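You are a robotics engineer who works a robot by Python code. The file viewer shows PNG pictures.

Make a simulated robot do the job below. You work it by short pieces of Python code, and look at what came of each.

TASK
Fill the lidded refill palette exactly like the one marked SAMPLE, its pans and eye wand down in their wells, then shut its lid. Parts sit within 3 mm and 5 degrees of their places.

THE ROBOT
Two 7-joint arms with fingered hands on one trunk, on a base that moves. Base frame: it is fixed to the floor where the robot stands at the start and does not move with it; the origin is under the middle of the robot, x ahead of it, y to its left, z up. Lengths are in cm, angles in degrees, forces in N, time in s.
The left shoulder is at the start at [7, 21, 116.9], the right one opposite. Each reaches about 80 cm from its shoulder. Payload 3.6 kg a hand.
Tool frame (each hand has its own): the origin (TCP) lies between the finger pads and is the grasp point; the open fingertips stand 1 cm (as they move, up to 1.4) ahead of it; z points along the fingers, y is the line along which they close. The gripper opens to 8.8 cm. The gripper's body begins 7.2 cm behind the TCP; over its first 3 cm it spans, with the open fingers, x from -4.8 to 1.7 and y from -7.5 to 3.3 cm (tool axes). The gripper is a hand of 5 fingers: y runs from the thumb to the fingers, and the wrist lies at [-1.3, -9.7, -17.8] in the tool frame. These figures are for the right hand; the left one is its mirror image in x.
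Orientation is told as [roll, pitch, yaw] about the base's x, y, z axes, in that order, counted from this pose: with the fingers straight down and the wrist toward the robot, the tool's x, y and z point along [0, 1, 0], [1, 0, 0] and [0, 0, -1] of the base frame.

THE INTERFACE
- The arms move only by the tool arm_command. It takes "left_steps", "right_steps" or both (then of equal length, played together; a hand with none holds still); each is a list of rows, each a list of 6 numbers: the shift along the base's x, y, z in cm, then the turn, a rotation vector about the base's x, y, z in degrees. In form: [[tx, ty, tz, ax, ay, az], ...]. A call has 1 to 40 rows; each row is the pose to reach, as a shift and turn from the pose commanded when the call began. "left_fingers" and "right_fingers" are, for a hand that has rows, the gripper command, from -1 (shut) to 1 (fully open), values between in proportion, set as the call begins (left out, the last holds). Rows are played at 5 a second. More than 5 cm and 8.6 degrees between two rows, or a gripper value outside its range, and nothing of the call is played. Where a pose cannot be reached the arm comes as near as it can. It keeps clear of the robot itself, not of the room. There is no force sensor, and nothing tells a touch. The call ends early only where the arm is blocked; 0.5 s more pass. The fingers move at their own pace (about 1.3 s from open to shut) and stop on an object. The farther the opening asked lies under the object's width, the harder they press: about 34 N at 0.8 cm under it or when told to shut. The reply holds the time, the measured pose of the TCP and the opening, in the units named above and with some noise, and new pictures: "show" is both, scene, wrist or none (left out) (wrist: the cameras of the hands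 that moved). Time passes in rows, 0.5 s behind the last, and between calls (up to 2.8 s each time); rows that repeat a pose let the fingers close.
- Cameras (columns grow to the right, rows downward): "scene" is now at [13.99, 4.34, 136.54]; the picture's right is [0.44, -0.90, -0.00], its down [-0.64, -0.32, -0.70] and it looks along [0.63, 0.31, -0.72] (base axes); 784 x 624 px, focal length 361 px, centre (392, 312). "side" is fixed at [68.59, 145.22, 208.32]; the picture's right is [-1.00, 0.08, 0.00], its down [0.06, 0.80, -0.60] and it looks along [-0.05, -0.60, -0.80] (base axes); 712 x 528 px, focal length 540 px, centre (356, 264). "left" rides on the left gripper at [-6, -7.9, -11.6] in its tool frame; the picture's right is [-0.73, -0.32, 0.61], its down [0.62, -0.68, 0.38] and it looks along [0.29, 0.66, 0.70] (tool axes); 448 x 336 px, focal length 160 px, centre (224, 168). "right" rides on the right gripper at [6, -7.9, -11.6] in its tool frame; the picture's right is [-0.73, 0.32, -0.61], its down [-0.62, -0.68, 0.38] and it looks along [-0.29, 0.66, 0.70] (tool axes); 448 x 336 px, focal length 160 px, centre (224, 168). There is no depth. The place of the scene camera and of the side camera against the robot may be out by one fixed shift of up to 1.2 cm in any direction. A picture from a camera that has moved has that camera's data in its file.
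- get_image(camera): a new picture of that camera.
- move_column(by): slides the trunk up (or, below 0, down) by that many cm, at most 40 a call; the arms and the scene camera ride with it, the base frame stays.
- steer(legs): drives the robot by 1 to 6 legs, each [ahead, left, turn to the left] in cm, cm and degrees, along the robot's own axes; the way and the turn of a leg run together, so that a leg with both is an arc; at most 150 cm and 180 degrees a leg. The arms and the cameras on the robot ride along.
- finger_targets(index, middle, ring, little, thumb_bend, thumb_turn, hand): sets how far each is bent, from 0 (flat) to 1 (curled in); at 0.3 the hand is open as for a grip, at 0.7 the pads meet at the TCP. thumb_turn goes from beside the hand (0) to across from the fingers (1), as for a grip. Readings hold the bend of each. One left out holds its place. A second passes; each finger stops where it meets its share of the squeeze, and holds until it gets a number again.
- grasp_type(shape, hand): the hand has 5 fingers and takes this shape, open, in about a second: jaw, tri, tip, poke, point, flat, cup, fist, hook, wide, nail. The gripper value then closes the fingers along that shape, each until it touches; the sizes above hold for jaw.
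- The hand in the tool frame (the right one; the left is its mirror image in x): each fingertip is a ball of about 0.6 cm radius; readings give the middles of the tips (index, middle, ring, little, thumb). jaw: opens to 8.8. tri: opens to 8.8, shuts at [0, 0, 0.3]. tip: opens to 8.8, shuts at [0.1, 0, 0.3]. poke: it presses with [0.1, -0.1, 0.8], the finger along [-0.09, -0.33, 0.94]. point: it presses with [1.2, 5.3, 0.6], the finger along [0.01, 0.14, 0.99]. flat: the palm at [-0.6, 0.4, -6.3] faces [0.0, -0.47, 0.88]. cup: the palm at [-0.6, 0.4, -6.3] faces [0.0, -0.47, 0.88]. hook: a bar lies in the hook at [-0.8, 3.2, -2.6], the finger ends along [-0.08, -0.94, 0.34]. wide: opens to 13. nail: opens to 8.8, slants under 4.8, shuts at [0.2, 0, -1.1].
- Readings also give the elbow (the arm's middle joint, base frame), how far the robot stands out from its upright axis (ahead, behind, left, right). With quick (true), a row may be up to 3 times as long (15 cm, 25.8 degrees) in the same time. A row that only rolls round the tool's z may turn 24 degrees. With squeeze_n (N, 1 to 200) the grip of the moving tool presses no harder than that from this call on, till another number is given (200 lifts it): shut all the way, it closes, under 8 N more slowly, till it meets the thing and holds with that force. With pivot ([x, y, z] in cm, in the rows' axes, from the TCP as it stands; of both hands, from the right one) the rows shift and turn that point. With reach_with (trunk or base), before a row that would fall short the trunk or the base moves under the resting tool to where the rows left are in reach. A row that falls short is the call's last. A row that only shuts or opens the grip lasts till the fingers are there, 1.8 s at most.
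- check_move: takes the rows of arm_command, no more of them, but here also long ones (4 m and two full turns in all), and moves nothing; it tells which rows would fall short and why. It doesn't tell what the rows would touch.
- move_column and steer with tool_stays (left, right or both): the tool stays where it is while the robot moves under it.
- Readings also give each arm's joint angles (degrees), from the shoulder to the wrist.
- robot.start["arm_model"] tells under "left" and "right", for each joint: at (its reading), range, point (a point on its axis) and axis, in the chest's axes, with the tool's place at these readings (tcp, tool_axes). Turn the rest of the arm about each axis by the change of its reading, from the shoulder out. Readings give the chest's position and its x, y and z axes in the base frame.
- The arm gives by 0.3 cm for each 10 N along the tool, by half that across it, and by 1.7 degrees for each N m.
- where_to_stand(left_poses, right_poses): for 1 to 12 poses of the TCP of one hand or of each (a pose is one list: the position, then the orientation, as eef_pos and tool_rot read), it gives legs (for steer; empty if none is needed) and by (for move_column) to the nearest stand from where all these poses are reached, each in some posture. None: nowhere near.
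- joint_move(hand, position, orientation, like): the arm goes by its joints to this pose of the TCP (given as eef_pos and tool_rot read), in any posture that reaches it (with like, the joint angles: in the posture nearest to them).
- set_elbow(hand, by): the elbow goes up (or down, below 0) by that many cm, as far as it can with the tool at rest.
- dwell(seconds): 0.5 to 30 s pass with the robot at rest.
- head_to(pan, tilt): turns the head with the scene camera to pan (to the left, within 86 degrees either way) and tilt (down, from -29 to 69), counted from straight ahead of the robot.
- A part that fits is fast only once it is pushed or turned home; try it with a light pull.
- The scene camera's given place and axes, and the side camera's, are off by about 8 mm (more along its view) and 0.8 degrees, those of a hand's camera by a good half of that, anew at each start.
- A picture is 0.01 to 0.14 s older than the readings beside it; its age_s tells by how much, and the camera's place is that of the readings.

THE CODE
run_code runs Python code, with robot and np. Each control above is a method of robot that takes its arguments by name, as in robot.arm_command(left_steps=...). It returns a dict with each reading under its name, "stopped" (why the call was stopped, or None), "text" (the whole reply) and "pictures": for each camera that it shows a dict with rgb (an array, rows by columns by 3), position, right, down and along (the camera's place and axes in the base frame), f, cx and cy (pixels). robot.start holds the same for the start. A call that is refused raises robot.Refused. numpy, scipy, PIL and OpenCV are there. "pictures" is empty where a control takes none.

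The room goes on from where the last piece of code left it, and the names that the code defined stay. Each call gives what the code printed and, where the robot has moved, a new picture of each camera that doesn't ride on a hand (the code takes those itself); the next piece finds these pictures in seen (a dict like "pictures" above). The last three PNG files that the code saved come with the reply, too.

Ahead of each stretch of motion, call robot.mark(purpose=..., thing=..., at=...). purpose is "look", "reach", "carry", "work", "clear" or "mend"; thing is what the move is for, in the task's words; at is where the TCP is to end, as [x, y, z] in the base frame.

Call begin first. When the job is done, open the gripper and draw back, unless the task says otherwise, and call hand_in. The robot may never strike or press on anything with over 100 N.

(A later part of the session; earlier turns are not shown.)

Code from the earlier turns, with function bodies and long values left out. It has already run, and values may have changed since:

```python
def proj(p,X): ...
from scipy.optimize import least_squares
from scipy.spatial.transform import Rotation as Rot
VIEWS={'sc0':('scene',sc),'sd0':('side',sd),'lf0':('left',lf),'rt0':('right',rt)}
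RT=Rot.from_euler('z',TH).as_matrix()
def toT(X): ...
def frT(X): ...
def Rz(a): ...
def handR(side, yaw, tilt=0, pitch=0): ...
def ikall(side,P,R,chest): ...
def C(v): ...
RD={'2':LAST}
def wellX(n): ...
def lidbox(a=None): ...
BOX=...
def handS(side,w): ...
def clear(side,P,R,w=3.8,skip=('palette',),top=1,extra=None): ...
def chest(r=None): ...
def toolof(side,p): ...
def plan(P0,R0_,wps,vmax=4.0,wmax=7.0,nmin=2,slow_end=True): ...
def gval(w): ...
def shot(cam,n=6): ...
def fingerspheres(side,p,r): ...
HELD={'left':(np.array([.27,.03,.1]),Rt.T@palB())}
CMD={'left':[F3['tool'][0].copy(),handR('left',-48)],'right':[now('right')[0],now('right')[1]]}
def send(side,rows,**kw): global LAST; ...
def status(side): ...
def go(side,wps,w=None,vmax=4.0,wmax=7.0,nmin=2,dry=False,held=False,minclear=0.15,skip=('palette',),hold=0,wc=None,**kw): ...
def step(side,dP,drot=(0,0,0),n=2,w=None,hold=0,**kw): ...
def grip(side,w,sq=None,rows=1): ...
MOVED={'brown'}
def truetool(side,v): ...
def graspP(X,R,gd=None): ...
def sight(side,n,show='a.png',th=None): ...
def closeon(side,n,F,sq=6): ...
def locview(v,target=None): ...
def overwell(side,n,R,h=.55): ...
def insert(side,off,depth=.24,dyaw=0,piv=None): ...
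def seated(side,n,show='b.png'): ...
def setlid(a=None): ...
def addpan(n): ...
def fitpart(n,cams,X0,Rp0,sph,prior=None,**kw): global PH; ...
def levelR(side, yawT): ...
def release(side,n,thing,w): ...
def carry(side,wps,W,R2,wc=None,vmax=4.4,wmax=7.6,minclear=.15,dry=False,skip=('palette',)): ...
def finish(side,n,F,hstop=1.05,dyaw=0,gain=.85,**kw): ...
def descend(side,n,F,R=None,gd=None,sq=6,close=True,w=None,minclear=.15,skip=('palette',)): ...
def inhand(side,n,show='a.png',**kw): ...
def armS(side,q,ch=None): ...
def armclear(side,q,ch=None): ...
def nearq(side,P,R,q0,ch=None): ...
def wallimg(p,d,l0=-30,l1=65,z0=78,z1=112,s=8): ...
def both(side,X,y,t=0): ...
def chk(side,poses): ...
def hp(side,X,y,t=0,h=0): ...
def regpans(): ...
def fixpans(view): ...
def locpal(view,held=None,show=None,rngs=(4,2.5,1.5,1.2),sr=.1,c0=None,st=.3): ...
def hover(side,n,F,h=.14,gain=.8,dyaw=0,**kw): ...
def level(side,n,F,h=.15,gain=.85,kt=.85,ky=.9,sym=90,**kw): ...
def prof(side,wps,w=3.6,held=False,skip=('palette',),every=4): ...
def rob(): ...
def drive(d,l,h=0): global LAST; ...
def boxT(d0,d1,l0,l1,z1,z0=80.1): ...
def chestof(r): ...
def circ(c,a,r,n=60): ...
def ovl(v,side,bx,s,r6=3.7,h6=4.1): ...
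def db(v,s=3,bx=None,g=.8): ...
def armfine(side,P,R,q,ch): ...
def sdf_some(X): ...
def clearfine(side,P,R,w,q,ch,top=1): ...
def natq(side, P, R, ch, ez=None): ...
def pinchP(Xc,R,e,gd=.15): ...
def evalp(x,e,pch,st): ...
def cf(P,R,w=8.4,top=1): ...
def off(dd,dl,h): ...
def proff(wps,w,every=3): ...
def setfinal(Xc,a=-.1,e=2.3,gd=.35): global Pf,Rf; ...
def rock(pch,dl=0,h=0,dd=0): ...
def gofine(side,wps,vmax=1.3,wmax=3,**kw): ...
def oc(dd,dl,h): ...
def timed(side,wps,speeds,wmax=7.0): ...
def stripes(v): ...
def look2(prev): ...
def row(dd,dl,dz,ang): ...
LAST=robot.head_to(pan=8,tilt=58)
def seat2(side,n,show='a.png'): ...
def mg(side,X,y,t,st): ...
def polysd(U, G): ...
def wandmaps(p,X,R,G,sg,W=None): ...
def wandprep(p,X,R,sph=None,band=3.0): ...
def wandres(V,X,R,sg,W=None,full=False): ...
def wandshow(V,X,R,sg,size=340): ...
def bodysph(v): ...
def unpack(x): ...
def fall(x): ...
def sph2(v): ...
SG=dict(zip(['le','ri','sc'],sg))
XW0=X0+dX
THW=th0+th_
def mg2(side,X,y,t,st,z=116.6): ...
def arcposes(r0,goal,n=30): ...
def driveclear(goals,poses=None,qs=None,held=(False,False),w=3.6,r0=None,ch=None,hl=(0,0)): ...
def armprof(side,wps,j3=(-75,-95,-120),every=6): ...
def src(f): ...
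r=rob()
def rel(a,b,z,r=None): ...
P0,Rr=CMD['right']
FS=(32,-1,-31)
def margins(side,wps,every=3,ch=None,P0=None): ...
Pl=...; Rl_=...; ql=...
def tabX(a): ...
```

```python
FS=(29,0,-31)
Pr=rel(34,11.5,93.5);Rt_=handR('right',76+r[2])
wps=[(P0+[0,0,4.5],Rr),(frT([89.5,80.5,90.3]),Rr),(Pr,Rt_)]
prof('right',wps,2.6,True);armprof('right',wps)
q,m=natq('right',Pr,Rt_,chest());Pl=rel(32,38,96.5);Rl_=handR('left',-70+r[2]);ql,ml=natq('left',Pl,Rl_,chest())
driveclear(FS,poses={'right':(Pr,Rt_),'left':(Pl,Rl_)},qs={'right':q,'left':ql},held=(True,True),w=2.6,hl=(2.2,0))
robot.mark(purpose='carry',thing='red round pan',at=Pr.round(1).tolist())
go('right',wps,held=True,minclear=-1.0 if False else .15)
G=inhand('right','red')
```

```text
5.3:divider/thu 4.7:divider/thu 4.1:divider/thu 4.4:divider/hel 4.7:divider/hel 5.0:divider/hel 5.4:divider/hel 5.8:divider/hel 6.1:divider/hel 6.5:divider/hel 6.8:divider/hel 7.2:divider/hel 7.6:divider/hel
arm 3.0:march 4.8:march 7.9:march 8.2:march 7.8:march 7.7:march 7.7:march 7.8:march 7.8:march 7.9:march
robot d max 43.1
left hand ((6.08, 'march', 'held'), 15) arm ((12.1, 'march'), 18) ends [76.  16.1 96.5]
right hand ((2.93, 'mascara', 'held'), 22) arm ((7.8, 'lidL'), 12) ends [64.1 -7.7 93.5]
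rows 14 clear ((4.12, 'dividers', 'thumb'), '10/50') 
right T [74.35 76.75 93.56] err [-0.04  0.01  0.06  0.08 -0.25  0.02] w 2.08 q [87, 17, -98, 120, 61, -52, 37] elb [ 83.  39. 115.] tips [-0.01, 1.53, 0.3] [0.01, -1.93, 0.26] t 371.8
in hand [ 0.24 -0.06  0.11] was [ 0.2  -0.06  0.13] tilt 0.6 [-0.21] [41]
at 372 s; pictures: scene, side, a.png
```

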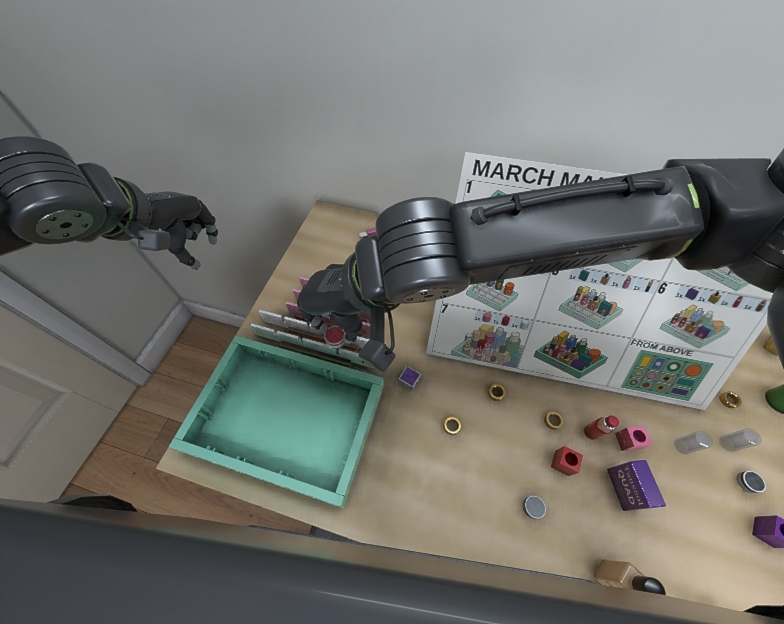

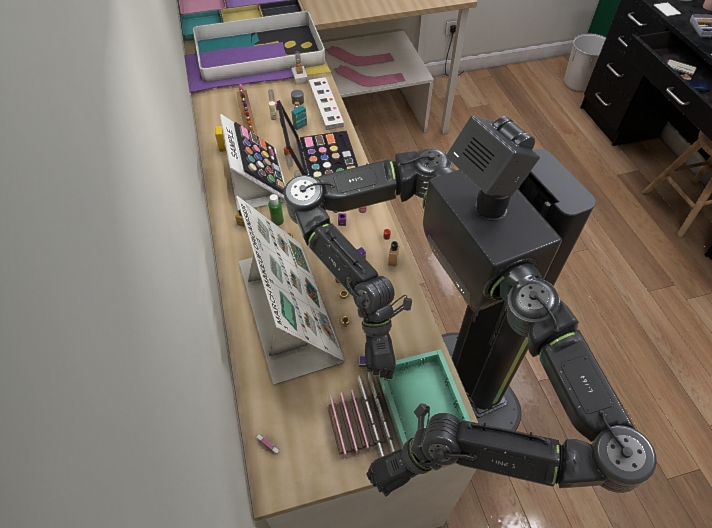

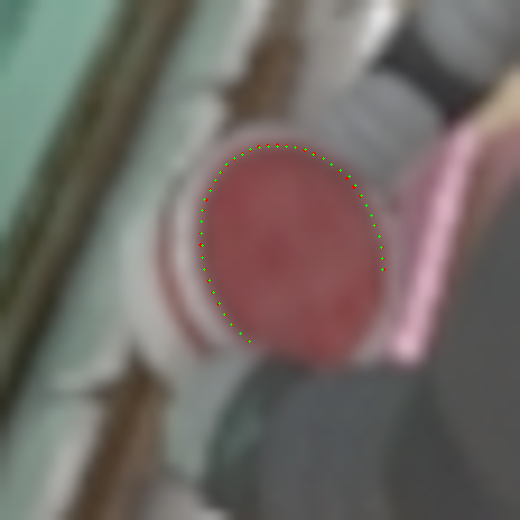

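```python
HELD['right']=(np.array([.23,-.06,.11]),HELD['right'][1])
Rw=handR('left',THW);Gw=XW0.copy();Gw[2]=81.25
print(toT(XW0),toT(Gw),BOX.keys())
wps=[(frT([97,87,91]),handR('left',26)),(Gw+[0,0,4.0],Rw)]
prof('left',wps,2.8);armprof('left',wps);print(margins('left',wps))
print(clear('left',Gw,Rw,2.6,top=4))
qs,ms=ikall('left',Gw,Rw,chest());k=(qs[:,5]<0)&(ms>3)
Sr,_=handS('right',2.2);Sr=np.c_[Sr[:,:3]@CMD['right'][1].T+CMD['right'][0],Sr[:,3]];Sr=np.vstack([Sr,armS('right',np.array(LAST['right_joint angles']))[-10:]])
for q_,m_ in list(zip(qs[k],ms[k]))[::2]:
    S=armS('left',q_);d=np.linalg.norm(S[:,None,:3]-Sr[None,:,:3],axis=2)-S[:,None,3]-Sr[None,:,3]
    print(q_.round(),round(m_),armclear('left',q_),d.min().round(1))
go('left',wps,w=2.8,dry=True)
```

```text
[104.57423181  81.55674657  80.53583044] [104.57423181  81.55674657  81.25      ] dict_keys(['palette', 'sample', 'samplepal', 'samplebase', 'march', 'marchbase', 'rack', 'tray', 'greentray', 'dividers', 'wall', 'sun', 'dividers2', 'lidglass', 'lidL', 'lidR', 'lidT', 'lidB', 'lidtab', 'w_rbrown', 'w_rpink', 'w_rorange', 'rib0', 'rib1', 'rib2', 'rib3', 'rib4', 'rib5', 'rib6', 'rib7', 'rib8', 'yelbody', 'tealbox', 'w_silver', 'w_gold', 'w_charsq'])
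9.9:divider/thu 9.3:divider/thu 9.3:divider/thu 8.2:divider/thu 7.4:divider/thu 7.2:divider/thu 7.3:divider/thu 8.0:divider/thu 7.9:march/cam 6.3:wall/ind 4.7:wall/ind 3.0:wall/ind 2.1:wall/ind
arm 22.8:greentray 21.8:greentray 21.1:dividers2 20.5:dividers2 20.0:dividers 16.1:march 12.2:march 8.6:march 5.6:march 5.1:march
[16, 17, 18, 20, 19, 14, 12, 10, 8, 6, 5, 5, 6, 5, 5, 6, 6, 5]
[(1.76, 'wall', 'index'), (5.47, 'march', 'wrist'), (11.4, 'dividers', 'flange'), (12.25, 'marchbase', 'cam')]
[ 37. -19.   4.  66. -39. -71.  34.] 4 (4.8, 'march') -4.6
[ 37. -16.  -1.  66. -34. -73.  37.] 7 (4.8, 'march') -4.9
[ 37. -13.  -6.  66. -30. -75.  40.] 6 (4.7, 'greentray') -5.1
[ 37. -10. -11.  66. -26. -77.  43.] 4 (4.6, 'greentray') -5.1
[ 38.  -7. -16.  66. -22. -78.  46.] 3 (4.7, 'greentray') -4.5
[ 60.  17. -73.  66.  25. -77.  81.] 4 (5.1, 'march') 2.4
[ 64.  17. -79.  66.  29. -76.  84.] 5 (5.2, 'march') 2.8
[ 67.  18. -85.  66.  33. -74.  87.] 7 (5.3, 'march') 3.2
[ 70.  18. -91.  66.  37. -72.  90.] 9 (5.3, 'march') 3.6
[ 74.  18. -97.  66.  41. -70.  92.] 11 (5.4, 'march') 4.0
[  77.   17. -103.   66.   45.  -67.   95.] 14 (5.5, 'march') 4.3
[  80.   16. -109.   66.   49.  -65.   98.] 16 (5.5, 'march') 4.7
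[  83.   15. -115.   66.   53.  -62.  100.] 19 (5.6, 'march') 5.0
[  86.   14. -121.   66.   57.  -60.  102.] 21 (5.7, 'march') 5.3
[  89.   12. -127.   66.   61.  -57.  104.] 20 (5.7, 'march') 5.5
[  91.   10. -132.   66.   65.  -54.  106.] 15 (5.8, 'march') 5.8
[  93.    7. -138.   66.   69.  -51.  107.] 9 (5.8, 'march') 5.9
[  95.    5. -143.   66.   73.  -48.  109.] 4 (5.9, 'march') 6.1
rows 10 clear ((2.13, 'wall', 'index'), '49/50')
at 372 s; pictures: scene, side
```

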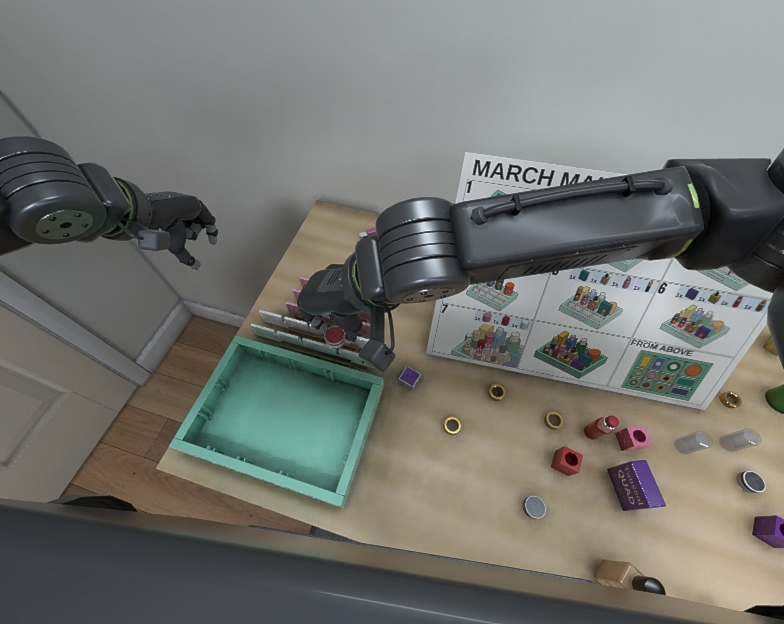

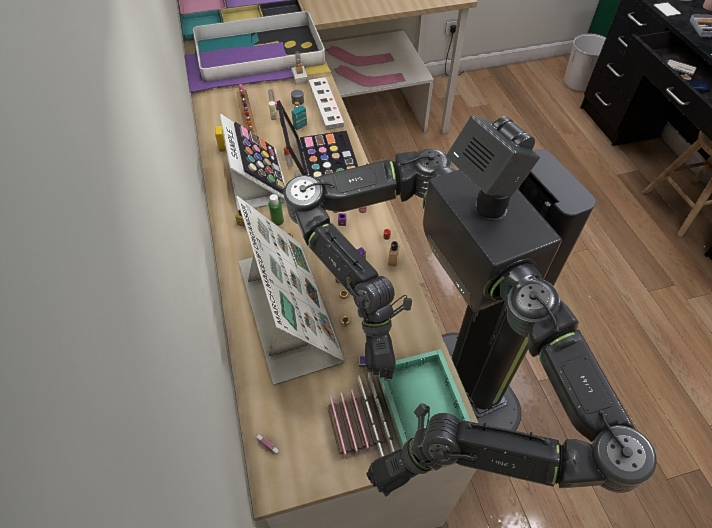

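```python
robot.mark(purpose='reach',thing='eye wand',at=Gw.round(1).tolist())
wps=[(frT([97,87,90.5]),handR('left',26)),(Gw+[0,0,3.0],Rw)]
go('left',wps,w=2.6)
v1=shot('left',10);p=C(v1)
from PIL import Image
Image.fromarray(np.clip(p['rgb'],0,255).astype(np.uint8)).resize((896,672),Image.BICUBIC).save('a.png')
def fitwand(cams,X0,R0w,sphs,prior=None,free=(0,1,2,3,4,5),it=2,show='b.png',sgs=None,band=3.0):
    X,R=X0.copy(),R0w.copy();free=list(free)
    for k in range(it):
        Vs=[wandprep(p,X,R,s,band) for p,s in zip(cams,sphs)]
        def ps(x):
            z=np.zeros(6);z[free]=x;return X+R@z[:3],R@Rot.from_rotvec(np.radians(z[3:])).as_matrix()
        def f(x):
            a,b=ps(x);rs=[wandres(V,a,b,s)*.35 for V,s in zip(Vs,sgs)]
            return np.concatenate(rs+([np.array(prior(a,b),float)] if prior else []))
        s_=least_squares(f,np.zeros(len(free)),loss='soft_l1',f_scale=2.5,x_scale=np.array([.05]*3+[1]*3)[free],diff_step=None,max_nfev=25)
        X,R=ps(s_.x)
    if show:
        ims=sum([wandshow(V,X,R,s) for V,s in zip(Vs,sgs)],[]);W_=sum(i.size[0] for i in ims[:2]);H_=ims[0].size[1]
        im=Image.new('RGB',(W_,H_*len(Vs)))
        for i,m in enumerate(ims): im.paste(m,((i%2)*ims[0].size[0],(i//2)*H_))
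        im.save(show)
    return X,R,np.sqrt(np.mean(s_.fun**2))
pl=C(v1);sp=fingerspheres('left',pl,LAST)
Xw,Rww,e=fitwand([pl],XW0,RT@Rz(THW),[sp],free=(0,1,5),sgs=[SG['le']],it=3)
Rl=RT.T@Rww;print(toT(Xw).round(2),toT(Xw-XW0).round(2),np.degrees(np.arctan2(Rl[1,0],Rl[0,0])).round(1),e)
Pt,Rt=toolof('left',VIEWS[v1][1]);print('in tool',(Rt.T@(Xw-Pt)).round(2))
```

```text
rows 10 clear ((2.12, 'wall', 'index'), '49/50') 
left T [104.55  81.46  84.35] err [-0.03 -0.09  0.1   0.2   0.17  0.03] w 2.83 q [80, 20, -101, 71, 47, -72, 94] elb [ 74.  94. 111.] tips [0.03, 1.95, 0.24] [0.05, -1.96, 0.23] t 374.4
[104.39  81.55  80.54] [-0.18 -0.01  0.  ] 37.9 0.9735755660827964
in tool [ 0.17 -0.07  3.7 ]
at 374 s; pictures: scene, side, a.png, b.png
```

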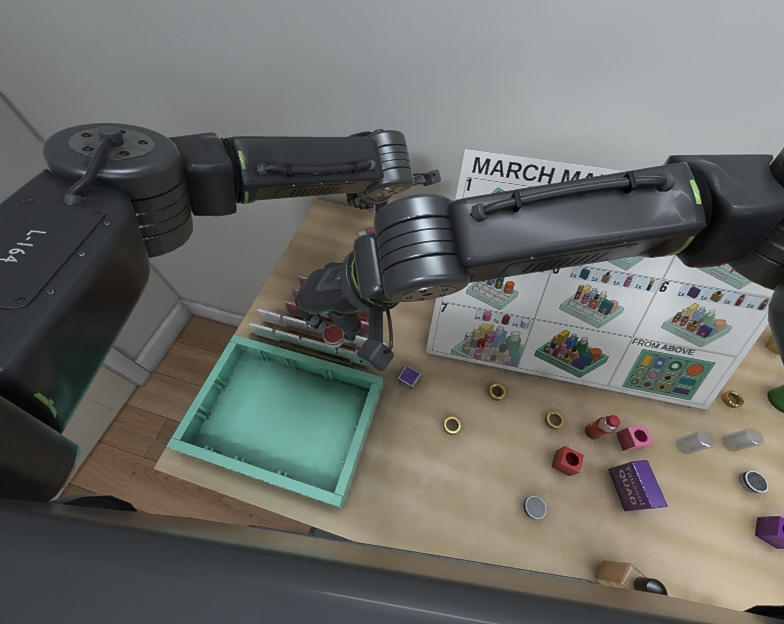

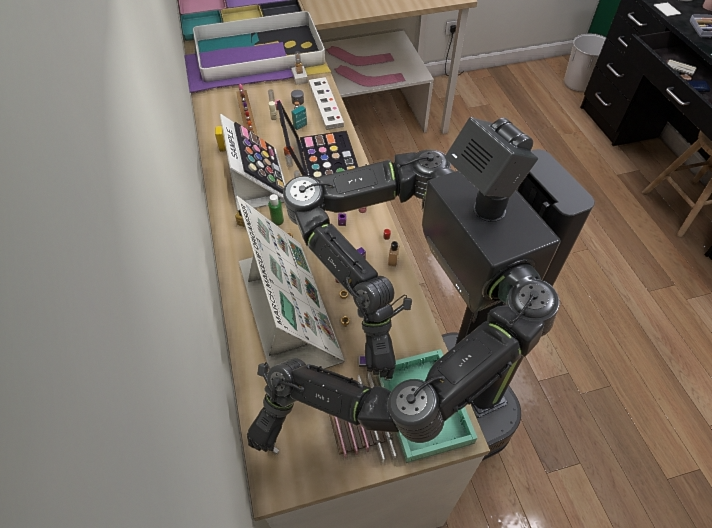

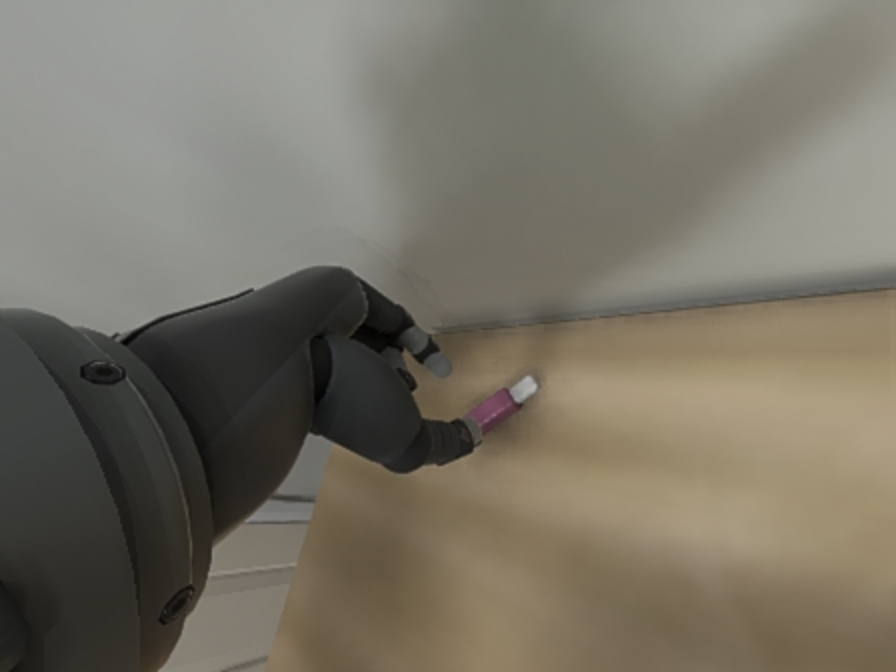

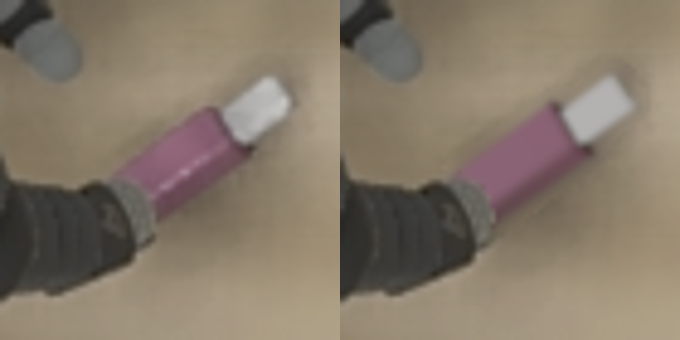

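```python
Pc,Rc=CMD['left'];Rw=handR('left',37.8)
G_=Xw.copy();G_[2]=81.17;G_[:2]-=((Pt-Pc)*.7)[:2]
print(toT(G_))
go('left',[(G_+[0,0,1.6],Rw),(G_,Rw)],vmax=1.5,hold=1)
v2=shot('left',10);pl=C(v2);sp=fingerspheres('left',pl,LAST)
X2,R2_,e=fitwand([pl],Xw,Rww,[sp],free=(0,1,5),sgs=[SG['le']],it=2)
Rl=RT.T@R2_;print(toT(X2).round(2),toT(X2-Xw).round(2),np.degrees(np.arctan2(Rl[1,0],Rl[0,0])).round(1),e)
Pt,Rt=toolof('left',VIEWS[v2][1]);print('in tool',(Rt.T@(X2-Pt)).round(2),toT(Pt).round(2))
```

```text
[104.40143327  81.63061648  81.17      ]
rows 6 clear ((1.76, 'wall', 'index'), '0/50') 
left T [104.31  81.55  81.29] err [-0.09 -0.08  0.12  0.22  0.1  -0.28] w 2.83 q [77, 18, -102, 68, 44, -70, 95] elb [ 74.  93. 109.] tips [0.03, 1.95, 0.24] [0.05, -1.96, 0.23] t 376.1
[104.34  81.52  80.54] [-0.05 -0.03  0.  ] 37.1 1.1836992450216495
in tool [0.01 0.06 0.71] [104.3   81.47  81.25]
at 376 s; pictures: scene, side, b.png
```

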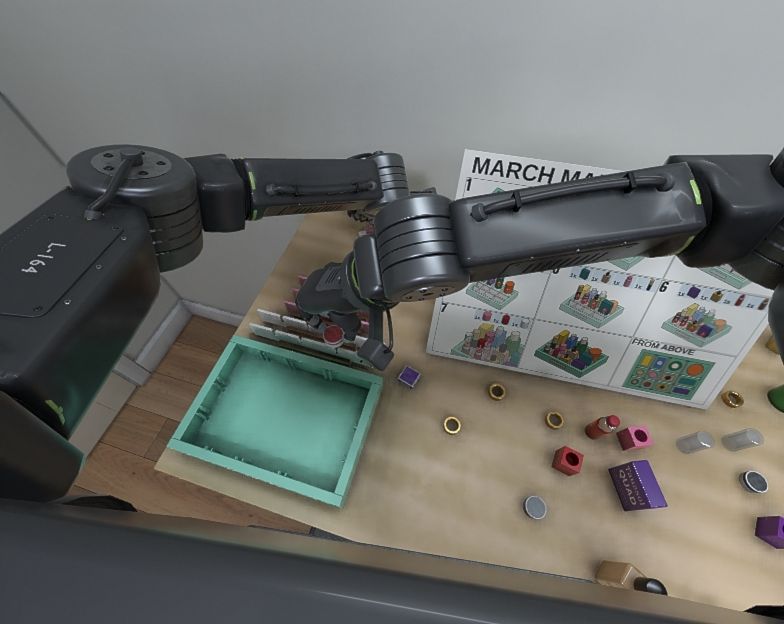

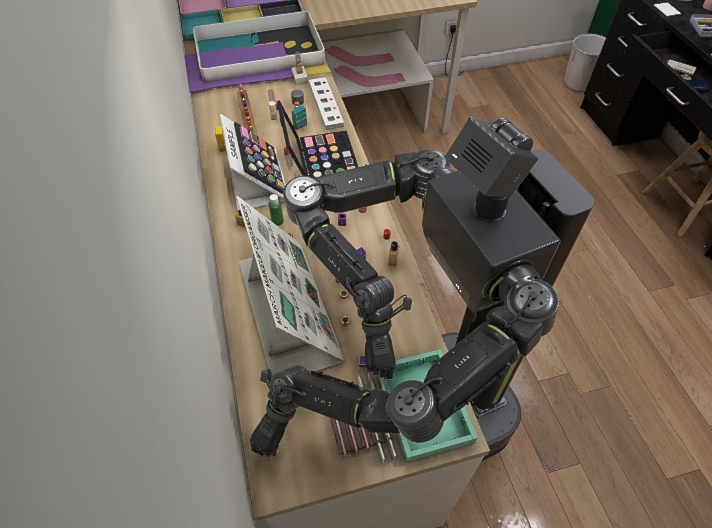

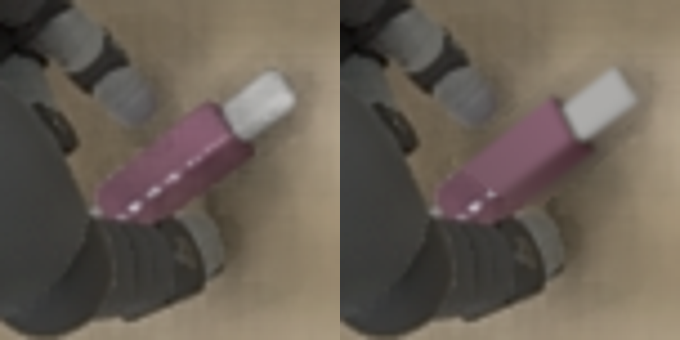

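```python
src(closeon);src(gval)
send('left',[[0,0,-.1,0,0,0]]*2,left_fingers=-1,squeeze_n=6);status('left')
v3=shot('left',10);pl=C(v3);sp=fingerspheres('left',pl,LAST)
X3,R3_,e=fitwand([pl],X2,R2_,[sp],free=(0,1,5),sgs=[SG['le']],it=2)
Rl=RT.T@R3_;print(toT(X3).round(2),toT(X3-X2).round(2),np.degrees(np.arctan2(Rl[1,0],Rl[0,0])).round(1),e)
Pt,Rt=toolof('left',VIEWS[v3][1]);print('in tool',(Rt.T@(X3-Pt)).round(2),toT(Pt).round(2))
```

```text
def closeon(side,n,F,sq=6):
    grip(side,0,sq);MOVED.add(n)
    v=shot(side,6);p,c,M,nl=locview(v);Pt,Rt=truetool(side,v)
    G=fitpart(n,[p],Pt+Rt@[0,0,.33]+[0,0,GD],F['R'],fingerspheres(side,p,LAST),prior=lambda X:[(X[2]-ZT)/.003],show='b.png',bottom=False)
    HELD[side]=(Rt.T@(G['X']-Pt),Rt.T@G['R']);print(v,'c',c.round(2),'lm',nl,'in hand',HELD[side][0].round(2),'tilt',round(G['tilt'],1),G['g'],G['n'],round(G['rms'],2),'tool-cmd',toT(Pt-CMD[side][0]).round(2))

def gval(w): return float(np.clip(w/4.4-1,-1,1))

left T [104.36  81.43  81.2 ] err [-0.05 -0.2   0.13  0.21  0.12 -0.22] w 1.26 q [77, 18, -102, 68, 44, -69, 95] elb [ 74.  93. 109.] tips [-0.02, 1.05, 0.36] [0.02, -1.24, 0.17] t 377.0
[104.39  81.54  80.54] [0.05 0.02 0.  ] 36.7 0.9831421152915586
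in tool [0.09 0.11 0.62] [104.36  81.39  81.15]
at 377 s; pictures: scene, side, b.png
```

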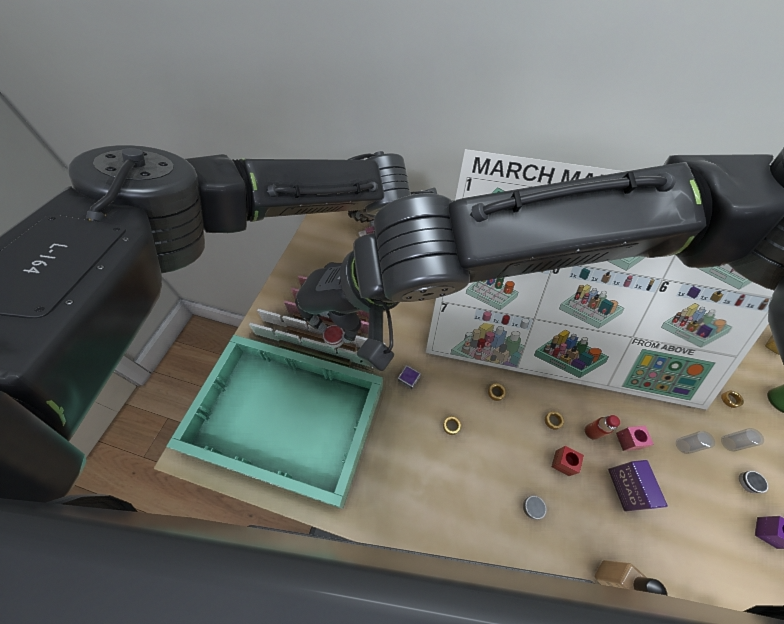

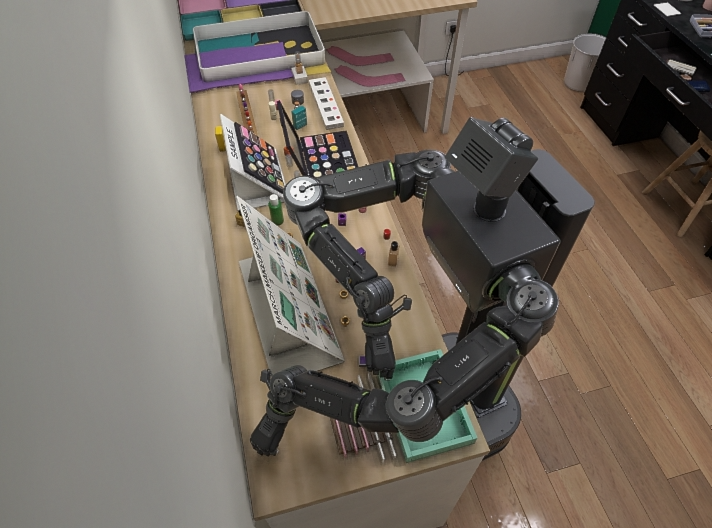

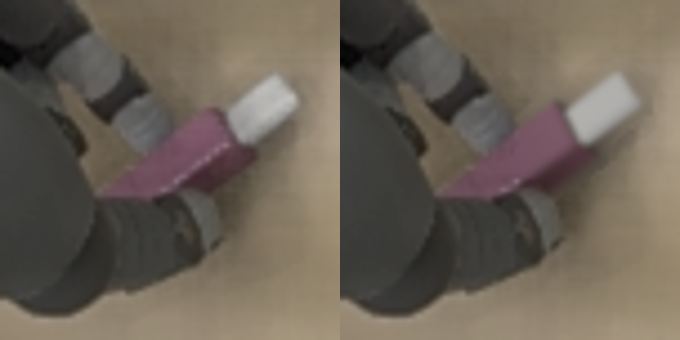

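```python
MOVED.add('wand')
HELD['left']=(Rt.T@(X3-Pt),Rt.T@R3_)
Pl=rel(32,38,96.5);Rl_=handR('left',-70+r[2])
robot.mark(purpose='carry',thing='eye wand',at=Pl.round(1).tolist())
d=frT([-.5,.3,0])
send('left',[[0,0,z,0,0,0] for z in(.4,1.2,2.2)]+[[d[0]*.5,d[1]*.5,3.1,0,0,0],[d[0],d[1],3.6,0,0,0]]);status('left')
def wand_inhand(show='b.png',yin=None,free=(0,1,2,3,5)):
    v=shot('left',10);pl=C(v);sp=fingerspheres('left',pl,LAST);Pt,Rt=toolof('left',VIEWS[v][1]);Xh,Rh=HELD['left']
    y0=Xh[1] if yin is None else yin
    X,R,e=fitwand([pl],Pt+Rt@Xh,Rt@Rh,[sp],free=free,sgs=[SG['le']],it=2,prior=lambda X,R:[((Rt.T@(X-Pt))[1]-y0)/.01],show=show)
    print(v,'in tool',(Rt.T@(X-Pt)).round(2),'was',Xh.round(2),'rot',np.degrees(Rot.from_matrix(Rh.T@Rt.T@R).as_rotvec()).round(1),round(e,2));return Rt.T@(X-Pt),Rt.T@R
H1=wand_inhand()
```

```text
left T [103.89  81.82  84.86] err [-0.01 -0.11  0.19  0.15  0.04 -0.28] w 0.82 q [81, 21, -102, 74, 46, -73, 95] elb [ 74.  95. 111.] tips [-0.18, 0.89, 0.32] [-0.01, -1.11, 0.2] t 378.5
le230 in tool [0.14 0.09 0.79] was [0.09 0.11 0.62] rot [1.3 0.  0.9] 1.14
at 378 s; pictures: scene, side, b.png
```

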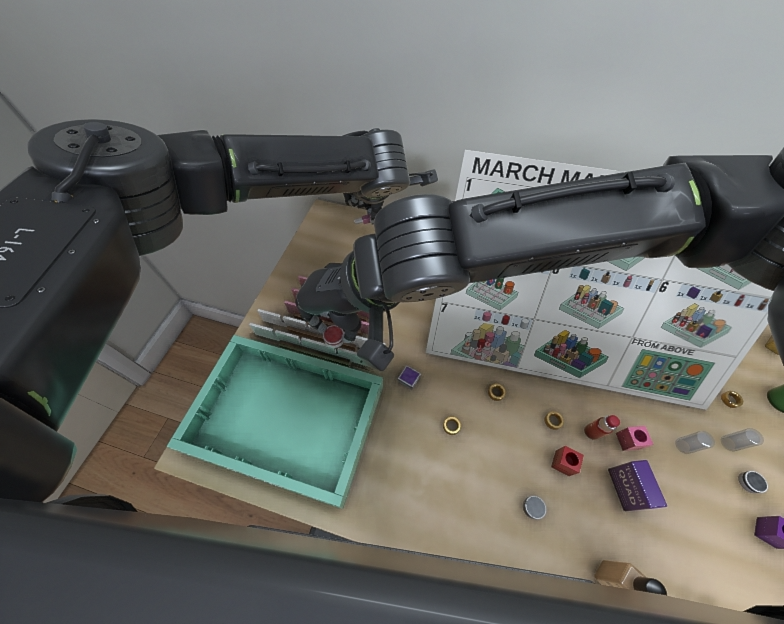

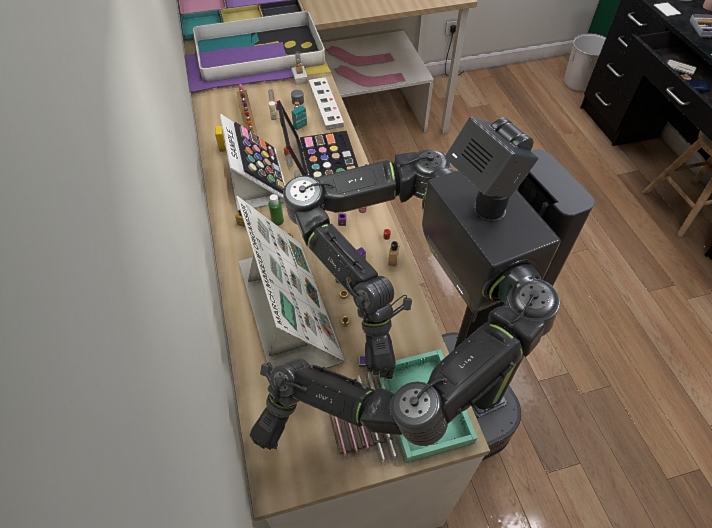

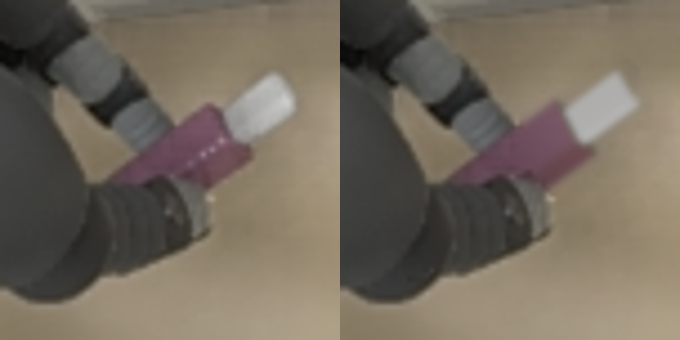

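```python
v4=shot('left',16)
def crop(v,c,h,size=440,gam=.8):
    a=VIEWS[v][1]['rgb'].astype(float);a=255*(np.clip(a,0,255)/255)**gam
    return Image.fromarray(a.astype(np.uint8)).crop((c[0]-h,c[1]-h,c[0]+h,c[1]+h)).resize((size,size),Image.LANCZOS)
pl=C(v3);u=proj(pl,X3).round().astype(int);print(u)
im=Image.new('RGB',(1320,440))
for i,v in enumerate([v2,v3,v4]): im.paste(crop(v,(u[0]+6,u[1]-4),30),(440*i,0))
im.save('a.png')
vs=shot('scene',12);vd=shot('side',12);Pt,Rt=toolof('left',VIEWS[v4][1]);Xn=Pt+Rt@H1[0]
im=Image.new('RGB',(880,440))
for i,v in enumerate([vs,vd]):
    u2=proj(C(v),Xn).round().astype(int);im.paste(crop(v,u2,22),(440*i,0))
im.save('c.png')
for r0 in(-40,0,40,90):
    pl=C(v4);sp=fingerspheres('left',pl,LAST)
    X,R,e=fitwand([pl],Xn,Rt@H1[1]@Rot.from_euler('y',r0,degrees=True).as_matrix(),[sp],sgs=[SG['le']],it=2,prior=lambda X,R:[((Rt.T@(X-Pt))[1]+.0)/.02],show=None)
    print(r0,(Rt.T@(X-Pt)).round(2),np.degrees(Rot.from_matrix(HELD['left'][1].T@Rt.T@R).as_rotvec()).round(1),round(e,3))
for v in(v2,v3):
    pl=C(v);Pt_,Rt_2=toolof('left',VIEWS[v][1]);sp=fingerspheres('left',pl,RD[v])
    X,R,e=fitwand([pl],X3,R3_,[sp],sgs=[SG['le']],it=2,prior=lambda X,R:[((Rt_2.T@(X-Pt_))[1]+.0)/.02],show=None)
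    print(v,(Rt_2.T@(X-Pt_)).round(2),np.degrees(Rot.from_matrix(HELD['left'][1].T@Rt_2.T@R).as_rotvec()).round(1),round(e,3))
print(LAST['left_fingertips'])
```

```text
[228 199]
-40 [ 0.13 -0.04  0.54] [ 10.9 -59.7  -0.3] 1.219
0 [ 0.1  -0.02  0.61] [ 2.4 -1.6  1.4] 1.129
40 [ 0.1  -0.02  0.61] [ 2.4 -1.6  1.4] 1.129
90 [ 0.13 -0.04  0.54] [  0.4 119.7  12.6] 1.22
le228 [0.04 0.06 0.73] [2.  1.8 2.1] 1.185
le229 [0.1  0.01 0.55] [1.9 3.5 2.6] 0.98
[[-0.18, 0.89, 0.32], [0.71, -0.19, -4.83], [2.08, -0.52, -5.26], [3.14, -0.56, -5.8], [-0.01, -1.11, 0.2]]
at 378 s; pictures: a.png, c.png
```

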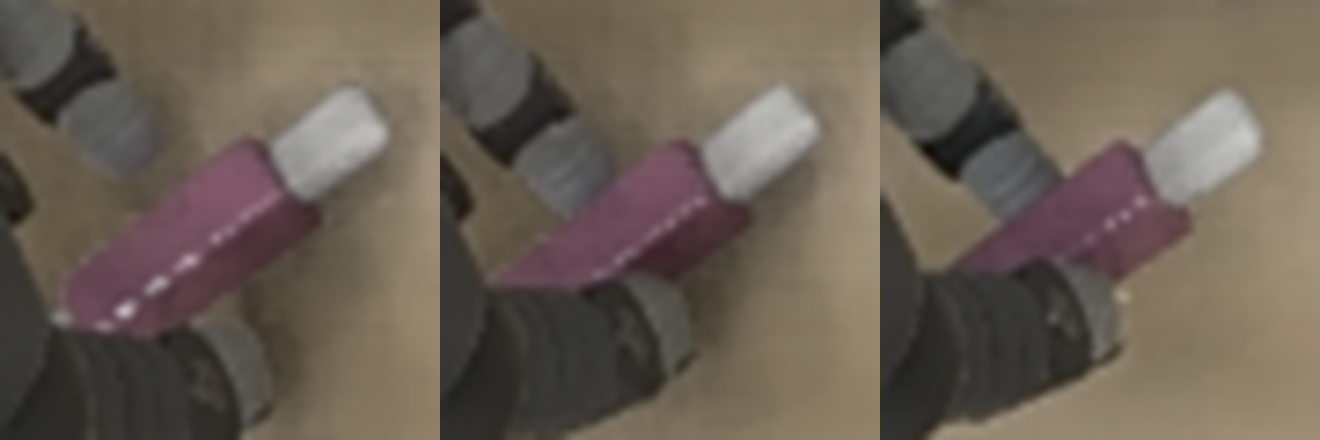

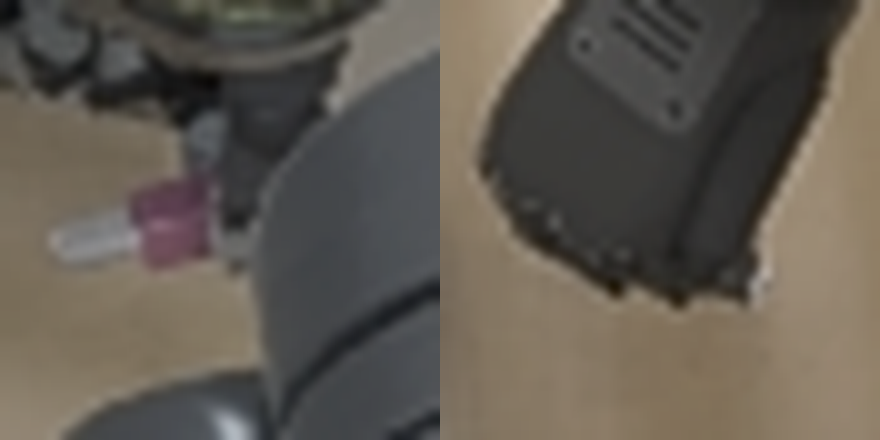

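```python
HELD['left']=(np.array([.08,-.06,.56]),HELD['left'][1])
Pl=rel(33,37,97);Rl_=handR('left',-72+r[2])
wps=[(frT([96,88,91.5]),handR('left',22)),(frT([82,98,96]),handR('left',-20)),(Pl,Rl_)]
prof('left',wps,2.0,True);armprof('left',wps);print(margins('left',wps))
ql,ml=natq('left',Pl,Rl_,chest());print(ql.round(),ml)
driveclear(FS,poses={'left':(Pl,Rl_)},qs={'left':ql},held=(True,True),w=2.6,hl=(2.2,0))
go('left',wps,held=True,dry=True)
```

```text
2.4:wall/ind 5.5:wall/ind 8.7:wall/ind 8.1:divider/hel 8.1:divider/hel 8.7:divider/hel 10.4:divider/hel 11.1:divider/hel 11.6:divider/hel 11.8:greentr/hel 11.8:greentr/hel 12.2:greentr/hel 12.7:greentr/hel
arm 5.2:march 11.6:march 18.8:march 21.7:dividers2 23.5:greentray 25.9:greentray 27.5:greentray 28.1:greentray 27.9:greentray 27.9:greentray
[5, 5, 5, 5, 9, 14, 18, 23, 22, 21, 21, 21, 21, 22, 22, 22, 17, 16]
[ 82. 104. -88. 119. 123. -66. -66.] 14.724352630359604
robot d max 43.1
left hand ((5.73, 'march', 'held'), 15) arm ((11.5, 'march'), 17) ends [76.3 14.7 97. ]
right hand ((2.93, 'mascara', 'held'), 22) arm ((10.8, 'march'), 0) ends [64.1 -7.7 93.5]
rows 18 clear ((2.44, 'wall', 'index'), '0/50')
at 378 s; pictures: scene, side
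```

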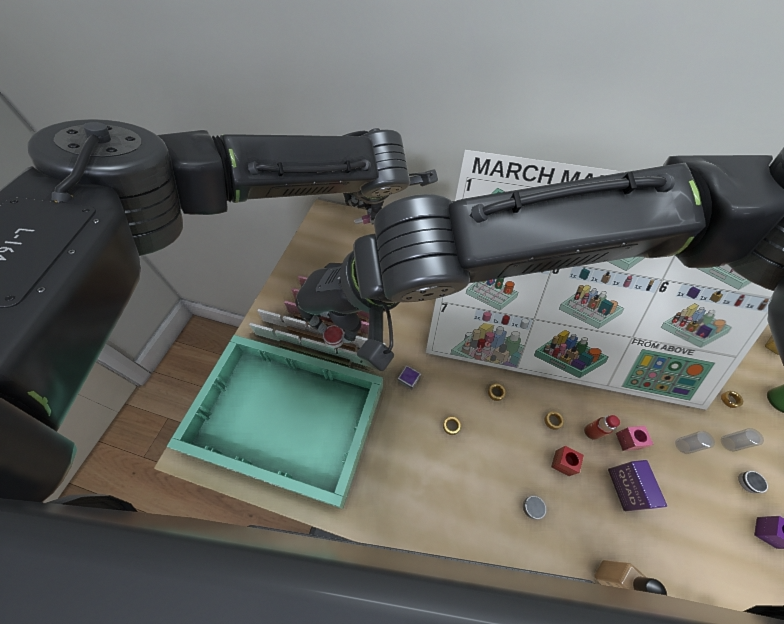

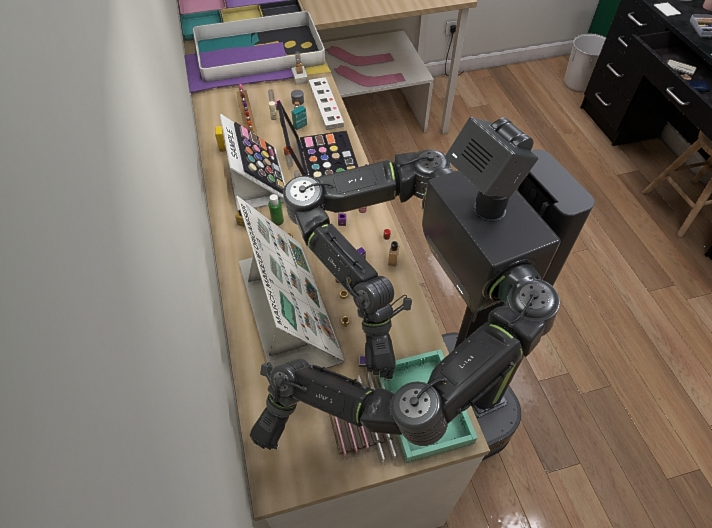

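```python
go('left',wps,held=True)
H1=wand_inhand(yin=-.06)
driveclear(FS,held=(True,True),w=2.6,hl=(2.2,0))
```

```text
rows 18 clear ((2.44, 'wall', 'index'), '0/50') 
left T [ 69.67 102.03  97.2 ] err [-0.01  0.22  0.2  -0.19 -0.04 -0.1 ] w 0.84 q [97, 104, -99, 119, 120, -70, -63] elb [ 37. 111. 116.] tips [-0.18, 0.89, 0.32] [-0.12, -1.07, 0.2] t 382.5
le234 in tool [-0.19 -0.04  0.56] was [ 0.08 -0.06  0.56] rot [-14.1  -0.3  -7.4] 1.51
robot d max 43.1
left hand ((5.73, 'march', 'held'), 15) arm ((11.7, 'march'), 17) ends [76.3 14.7 97. ]
right hand ((2.93, 'mascara', 'held'), 22) arm ((10.9, 'march'), 0) ends [64.1 -7.7 93.5]
at 382 s; pictures: scene, side, b.png
```

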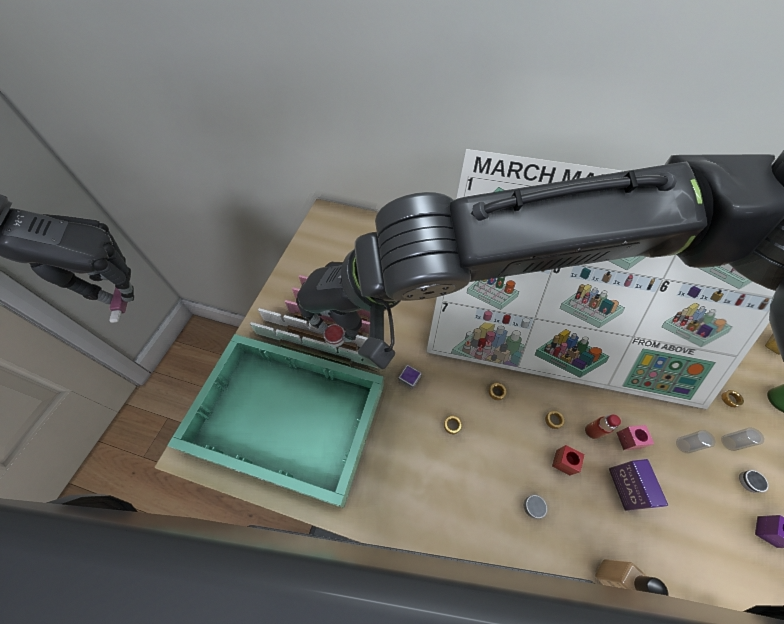

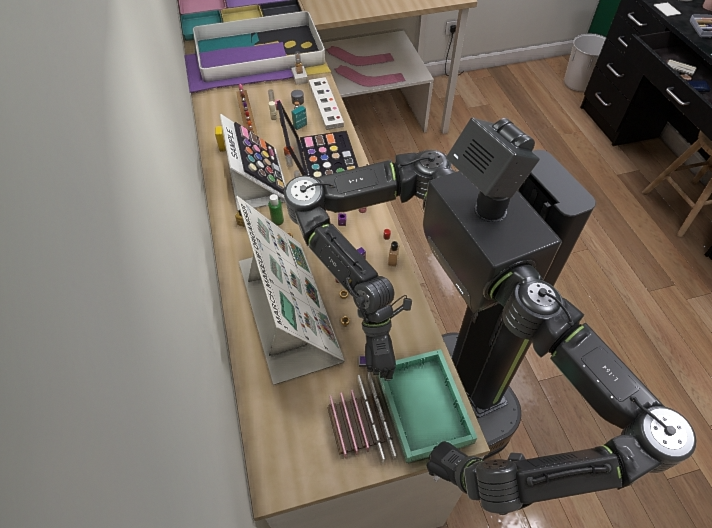

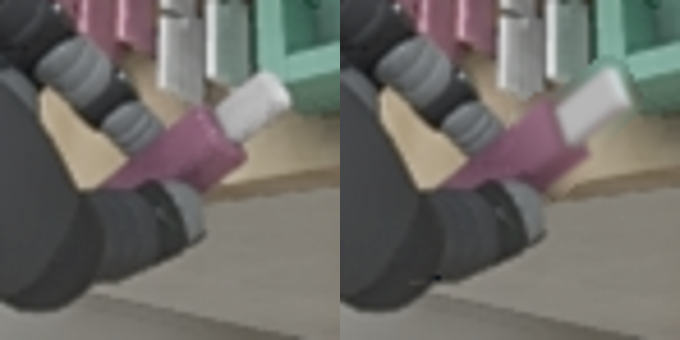

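```python
v5=shot('left',16);vs=shot('scene',12)
im=Image.new('RGB',(1320,440))
for i,v in enumerate([v4,v5]): im.paste(crop(v,(u[0]+6,u[1]-4),30),(440*i,0))
Pt,Rt=toolof('left',VIEWS[v5][1]);u2=proj(C(vs),Pt+Rt@HELD['left'][0]).round().astype(int);im.paste(crop(vs,u2,30),(880,0))
from PIL import ImageDraw
dr=ImageDraw.Draw(im)
for i in range(2):
    for k in range(0,440,44):
        for j in range(0,440,44): dr.point([(440*i+k,j),(440*i+k+1,j),(440*i+k,j+1),(440*i+k+1,j+1)],fill=(0,255,0))
im.save('a.png')
```

```text
at 382 s; pictures: a.png
```

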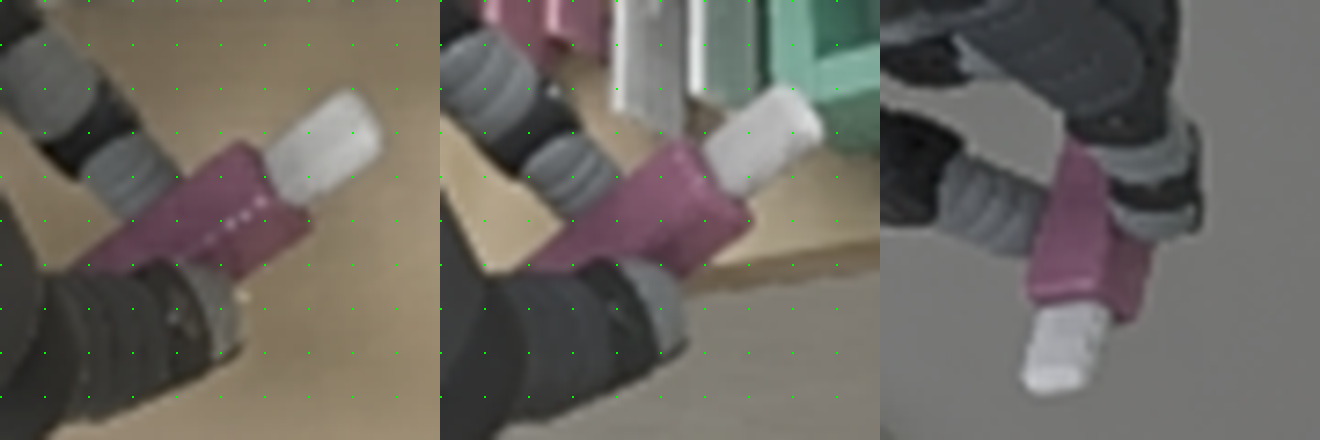

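```python
VW_s=vs;VW_l=v5
W=overwell('right','red',handR('right',50),.55)
robot.mark(purpose='carry',thing='red round pan and eye wand',at=W.round(1).tolist())
drive(*FS)
H1=wand_inhand(yin=-.06)
```

```text
stopped None robot [ 28.94  -0.26 -31.3 ] t 386.1
left T [76.88 14.73 97.14] err [-0.01  0.22  0.2  -0.19 -0.04 -0.1 ] w 0.84 q [97, 104, -99, 119, 120, -70, -63] elb [ 58.  43. 116.] tips [-0.18, 0.89, 0.32] [-0.12, -1.07, 0.2] t 386.1
right T [64.27 -7.69 93.58] err [-0.04  0.01  0.06  0.08 -0.25  0.02] w 2.08 q [87, 16, -98, 120, 62, -52, 37] elb [ 47. -42. 115.] tips [-0.01, 1.53, 0.3] [0.01, -1.93, 0.26] t 386.1
le237 in tool [ 0.06 -0.22  0.58] was [ 0.08 -0.06  0.56] rot [ 5.1  0.3 11.1] 2.21
at 386 s; pictures: scene, side, b.png
```

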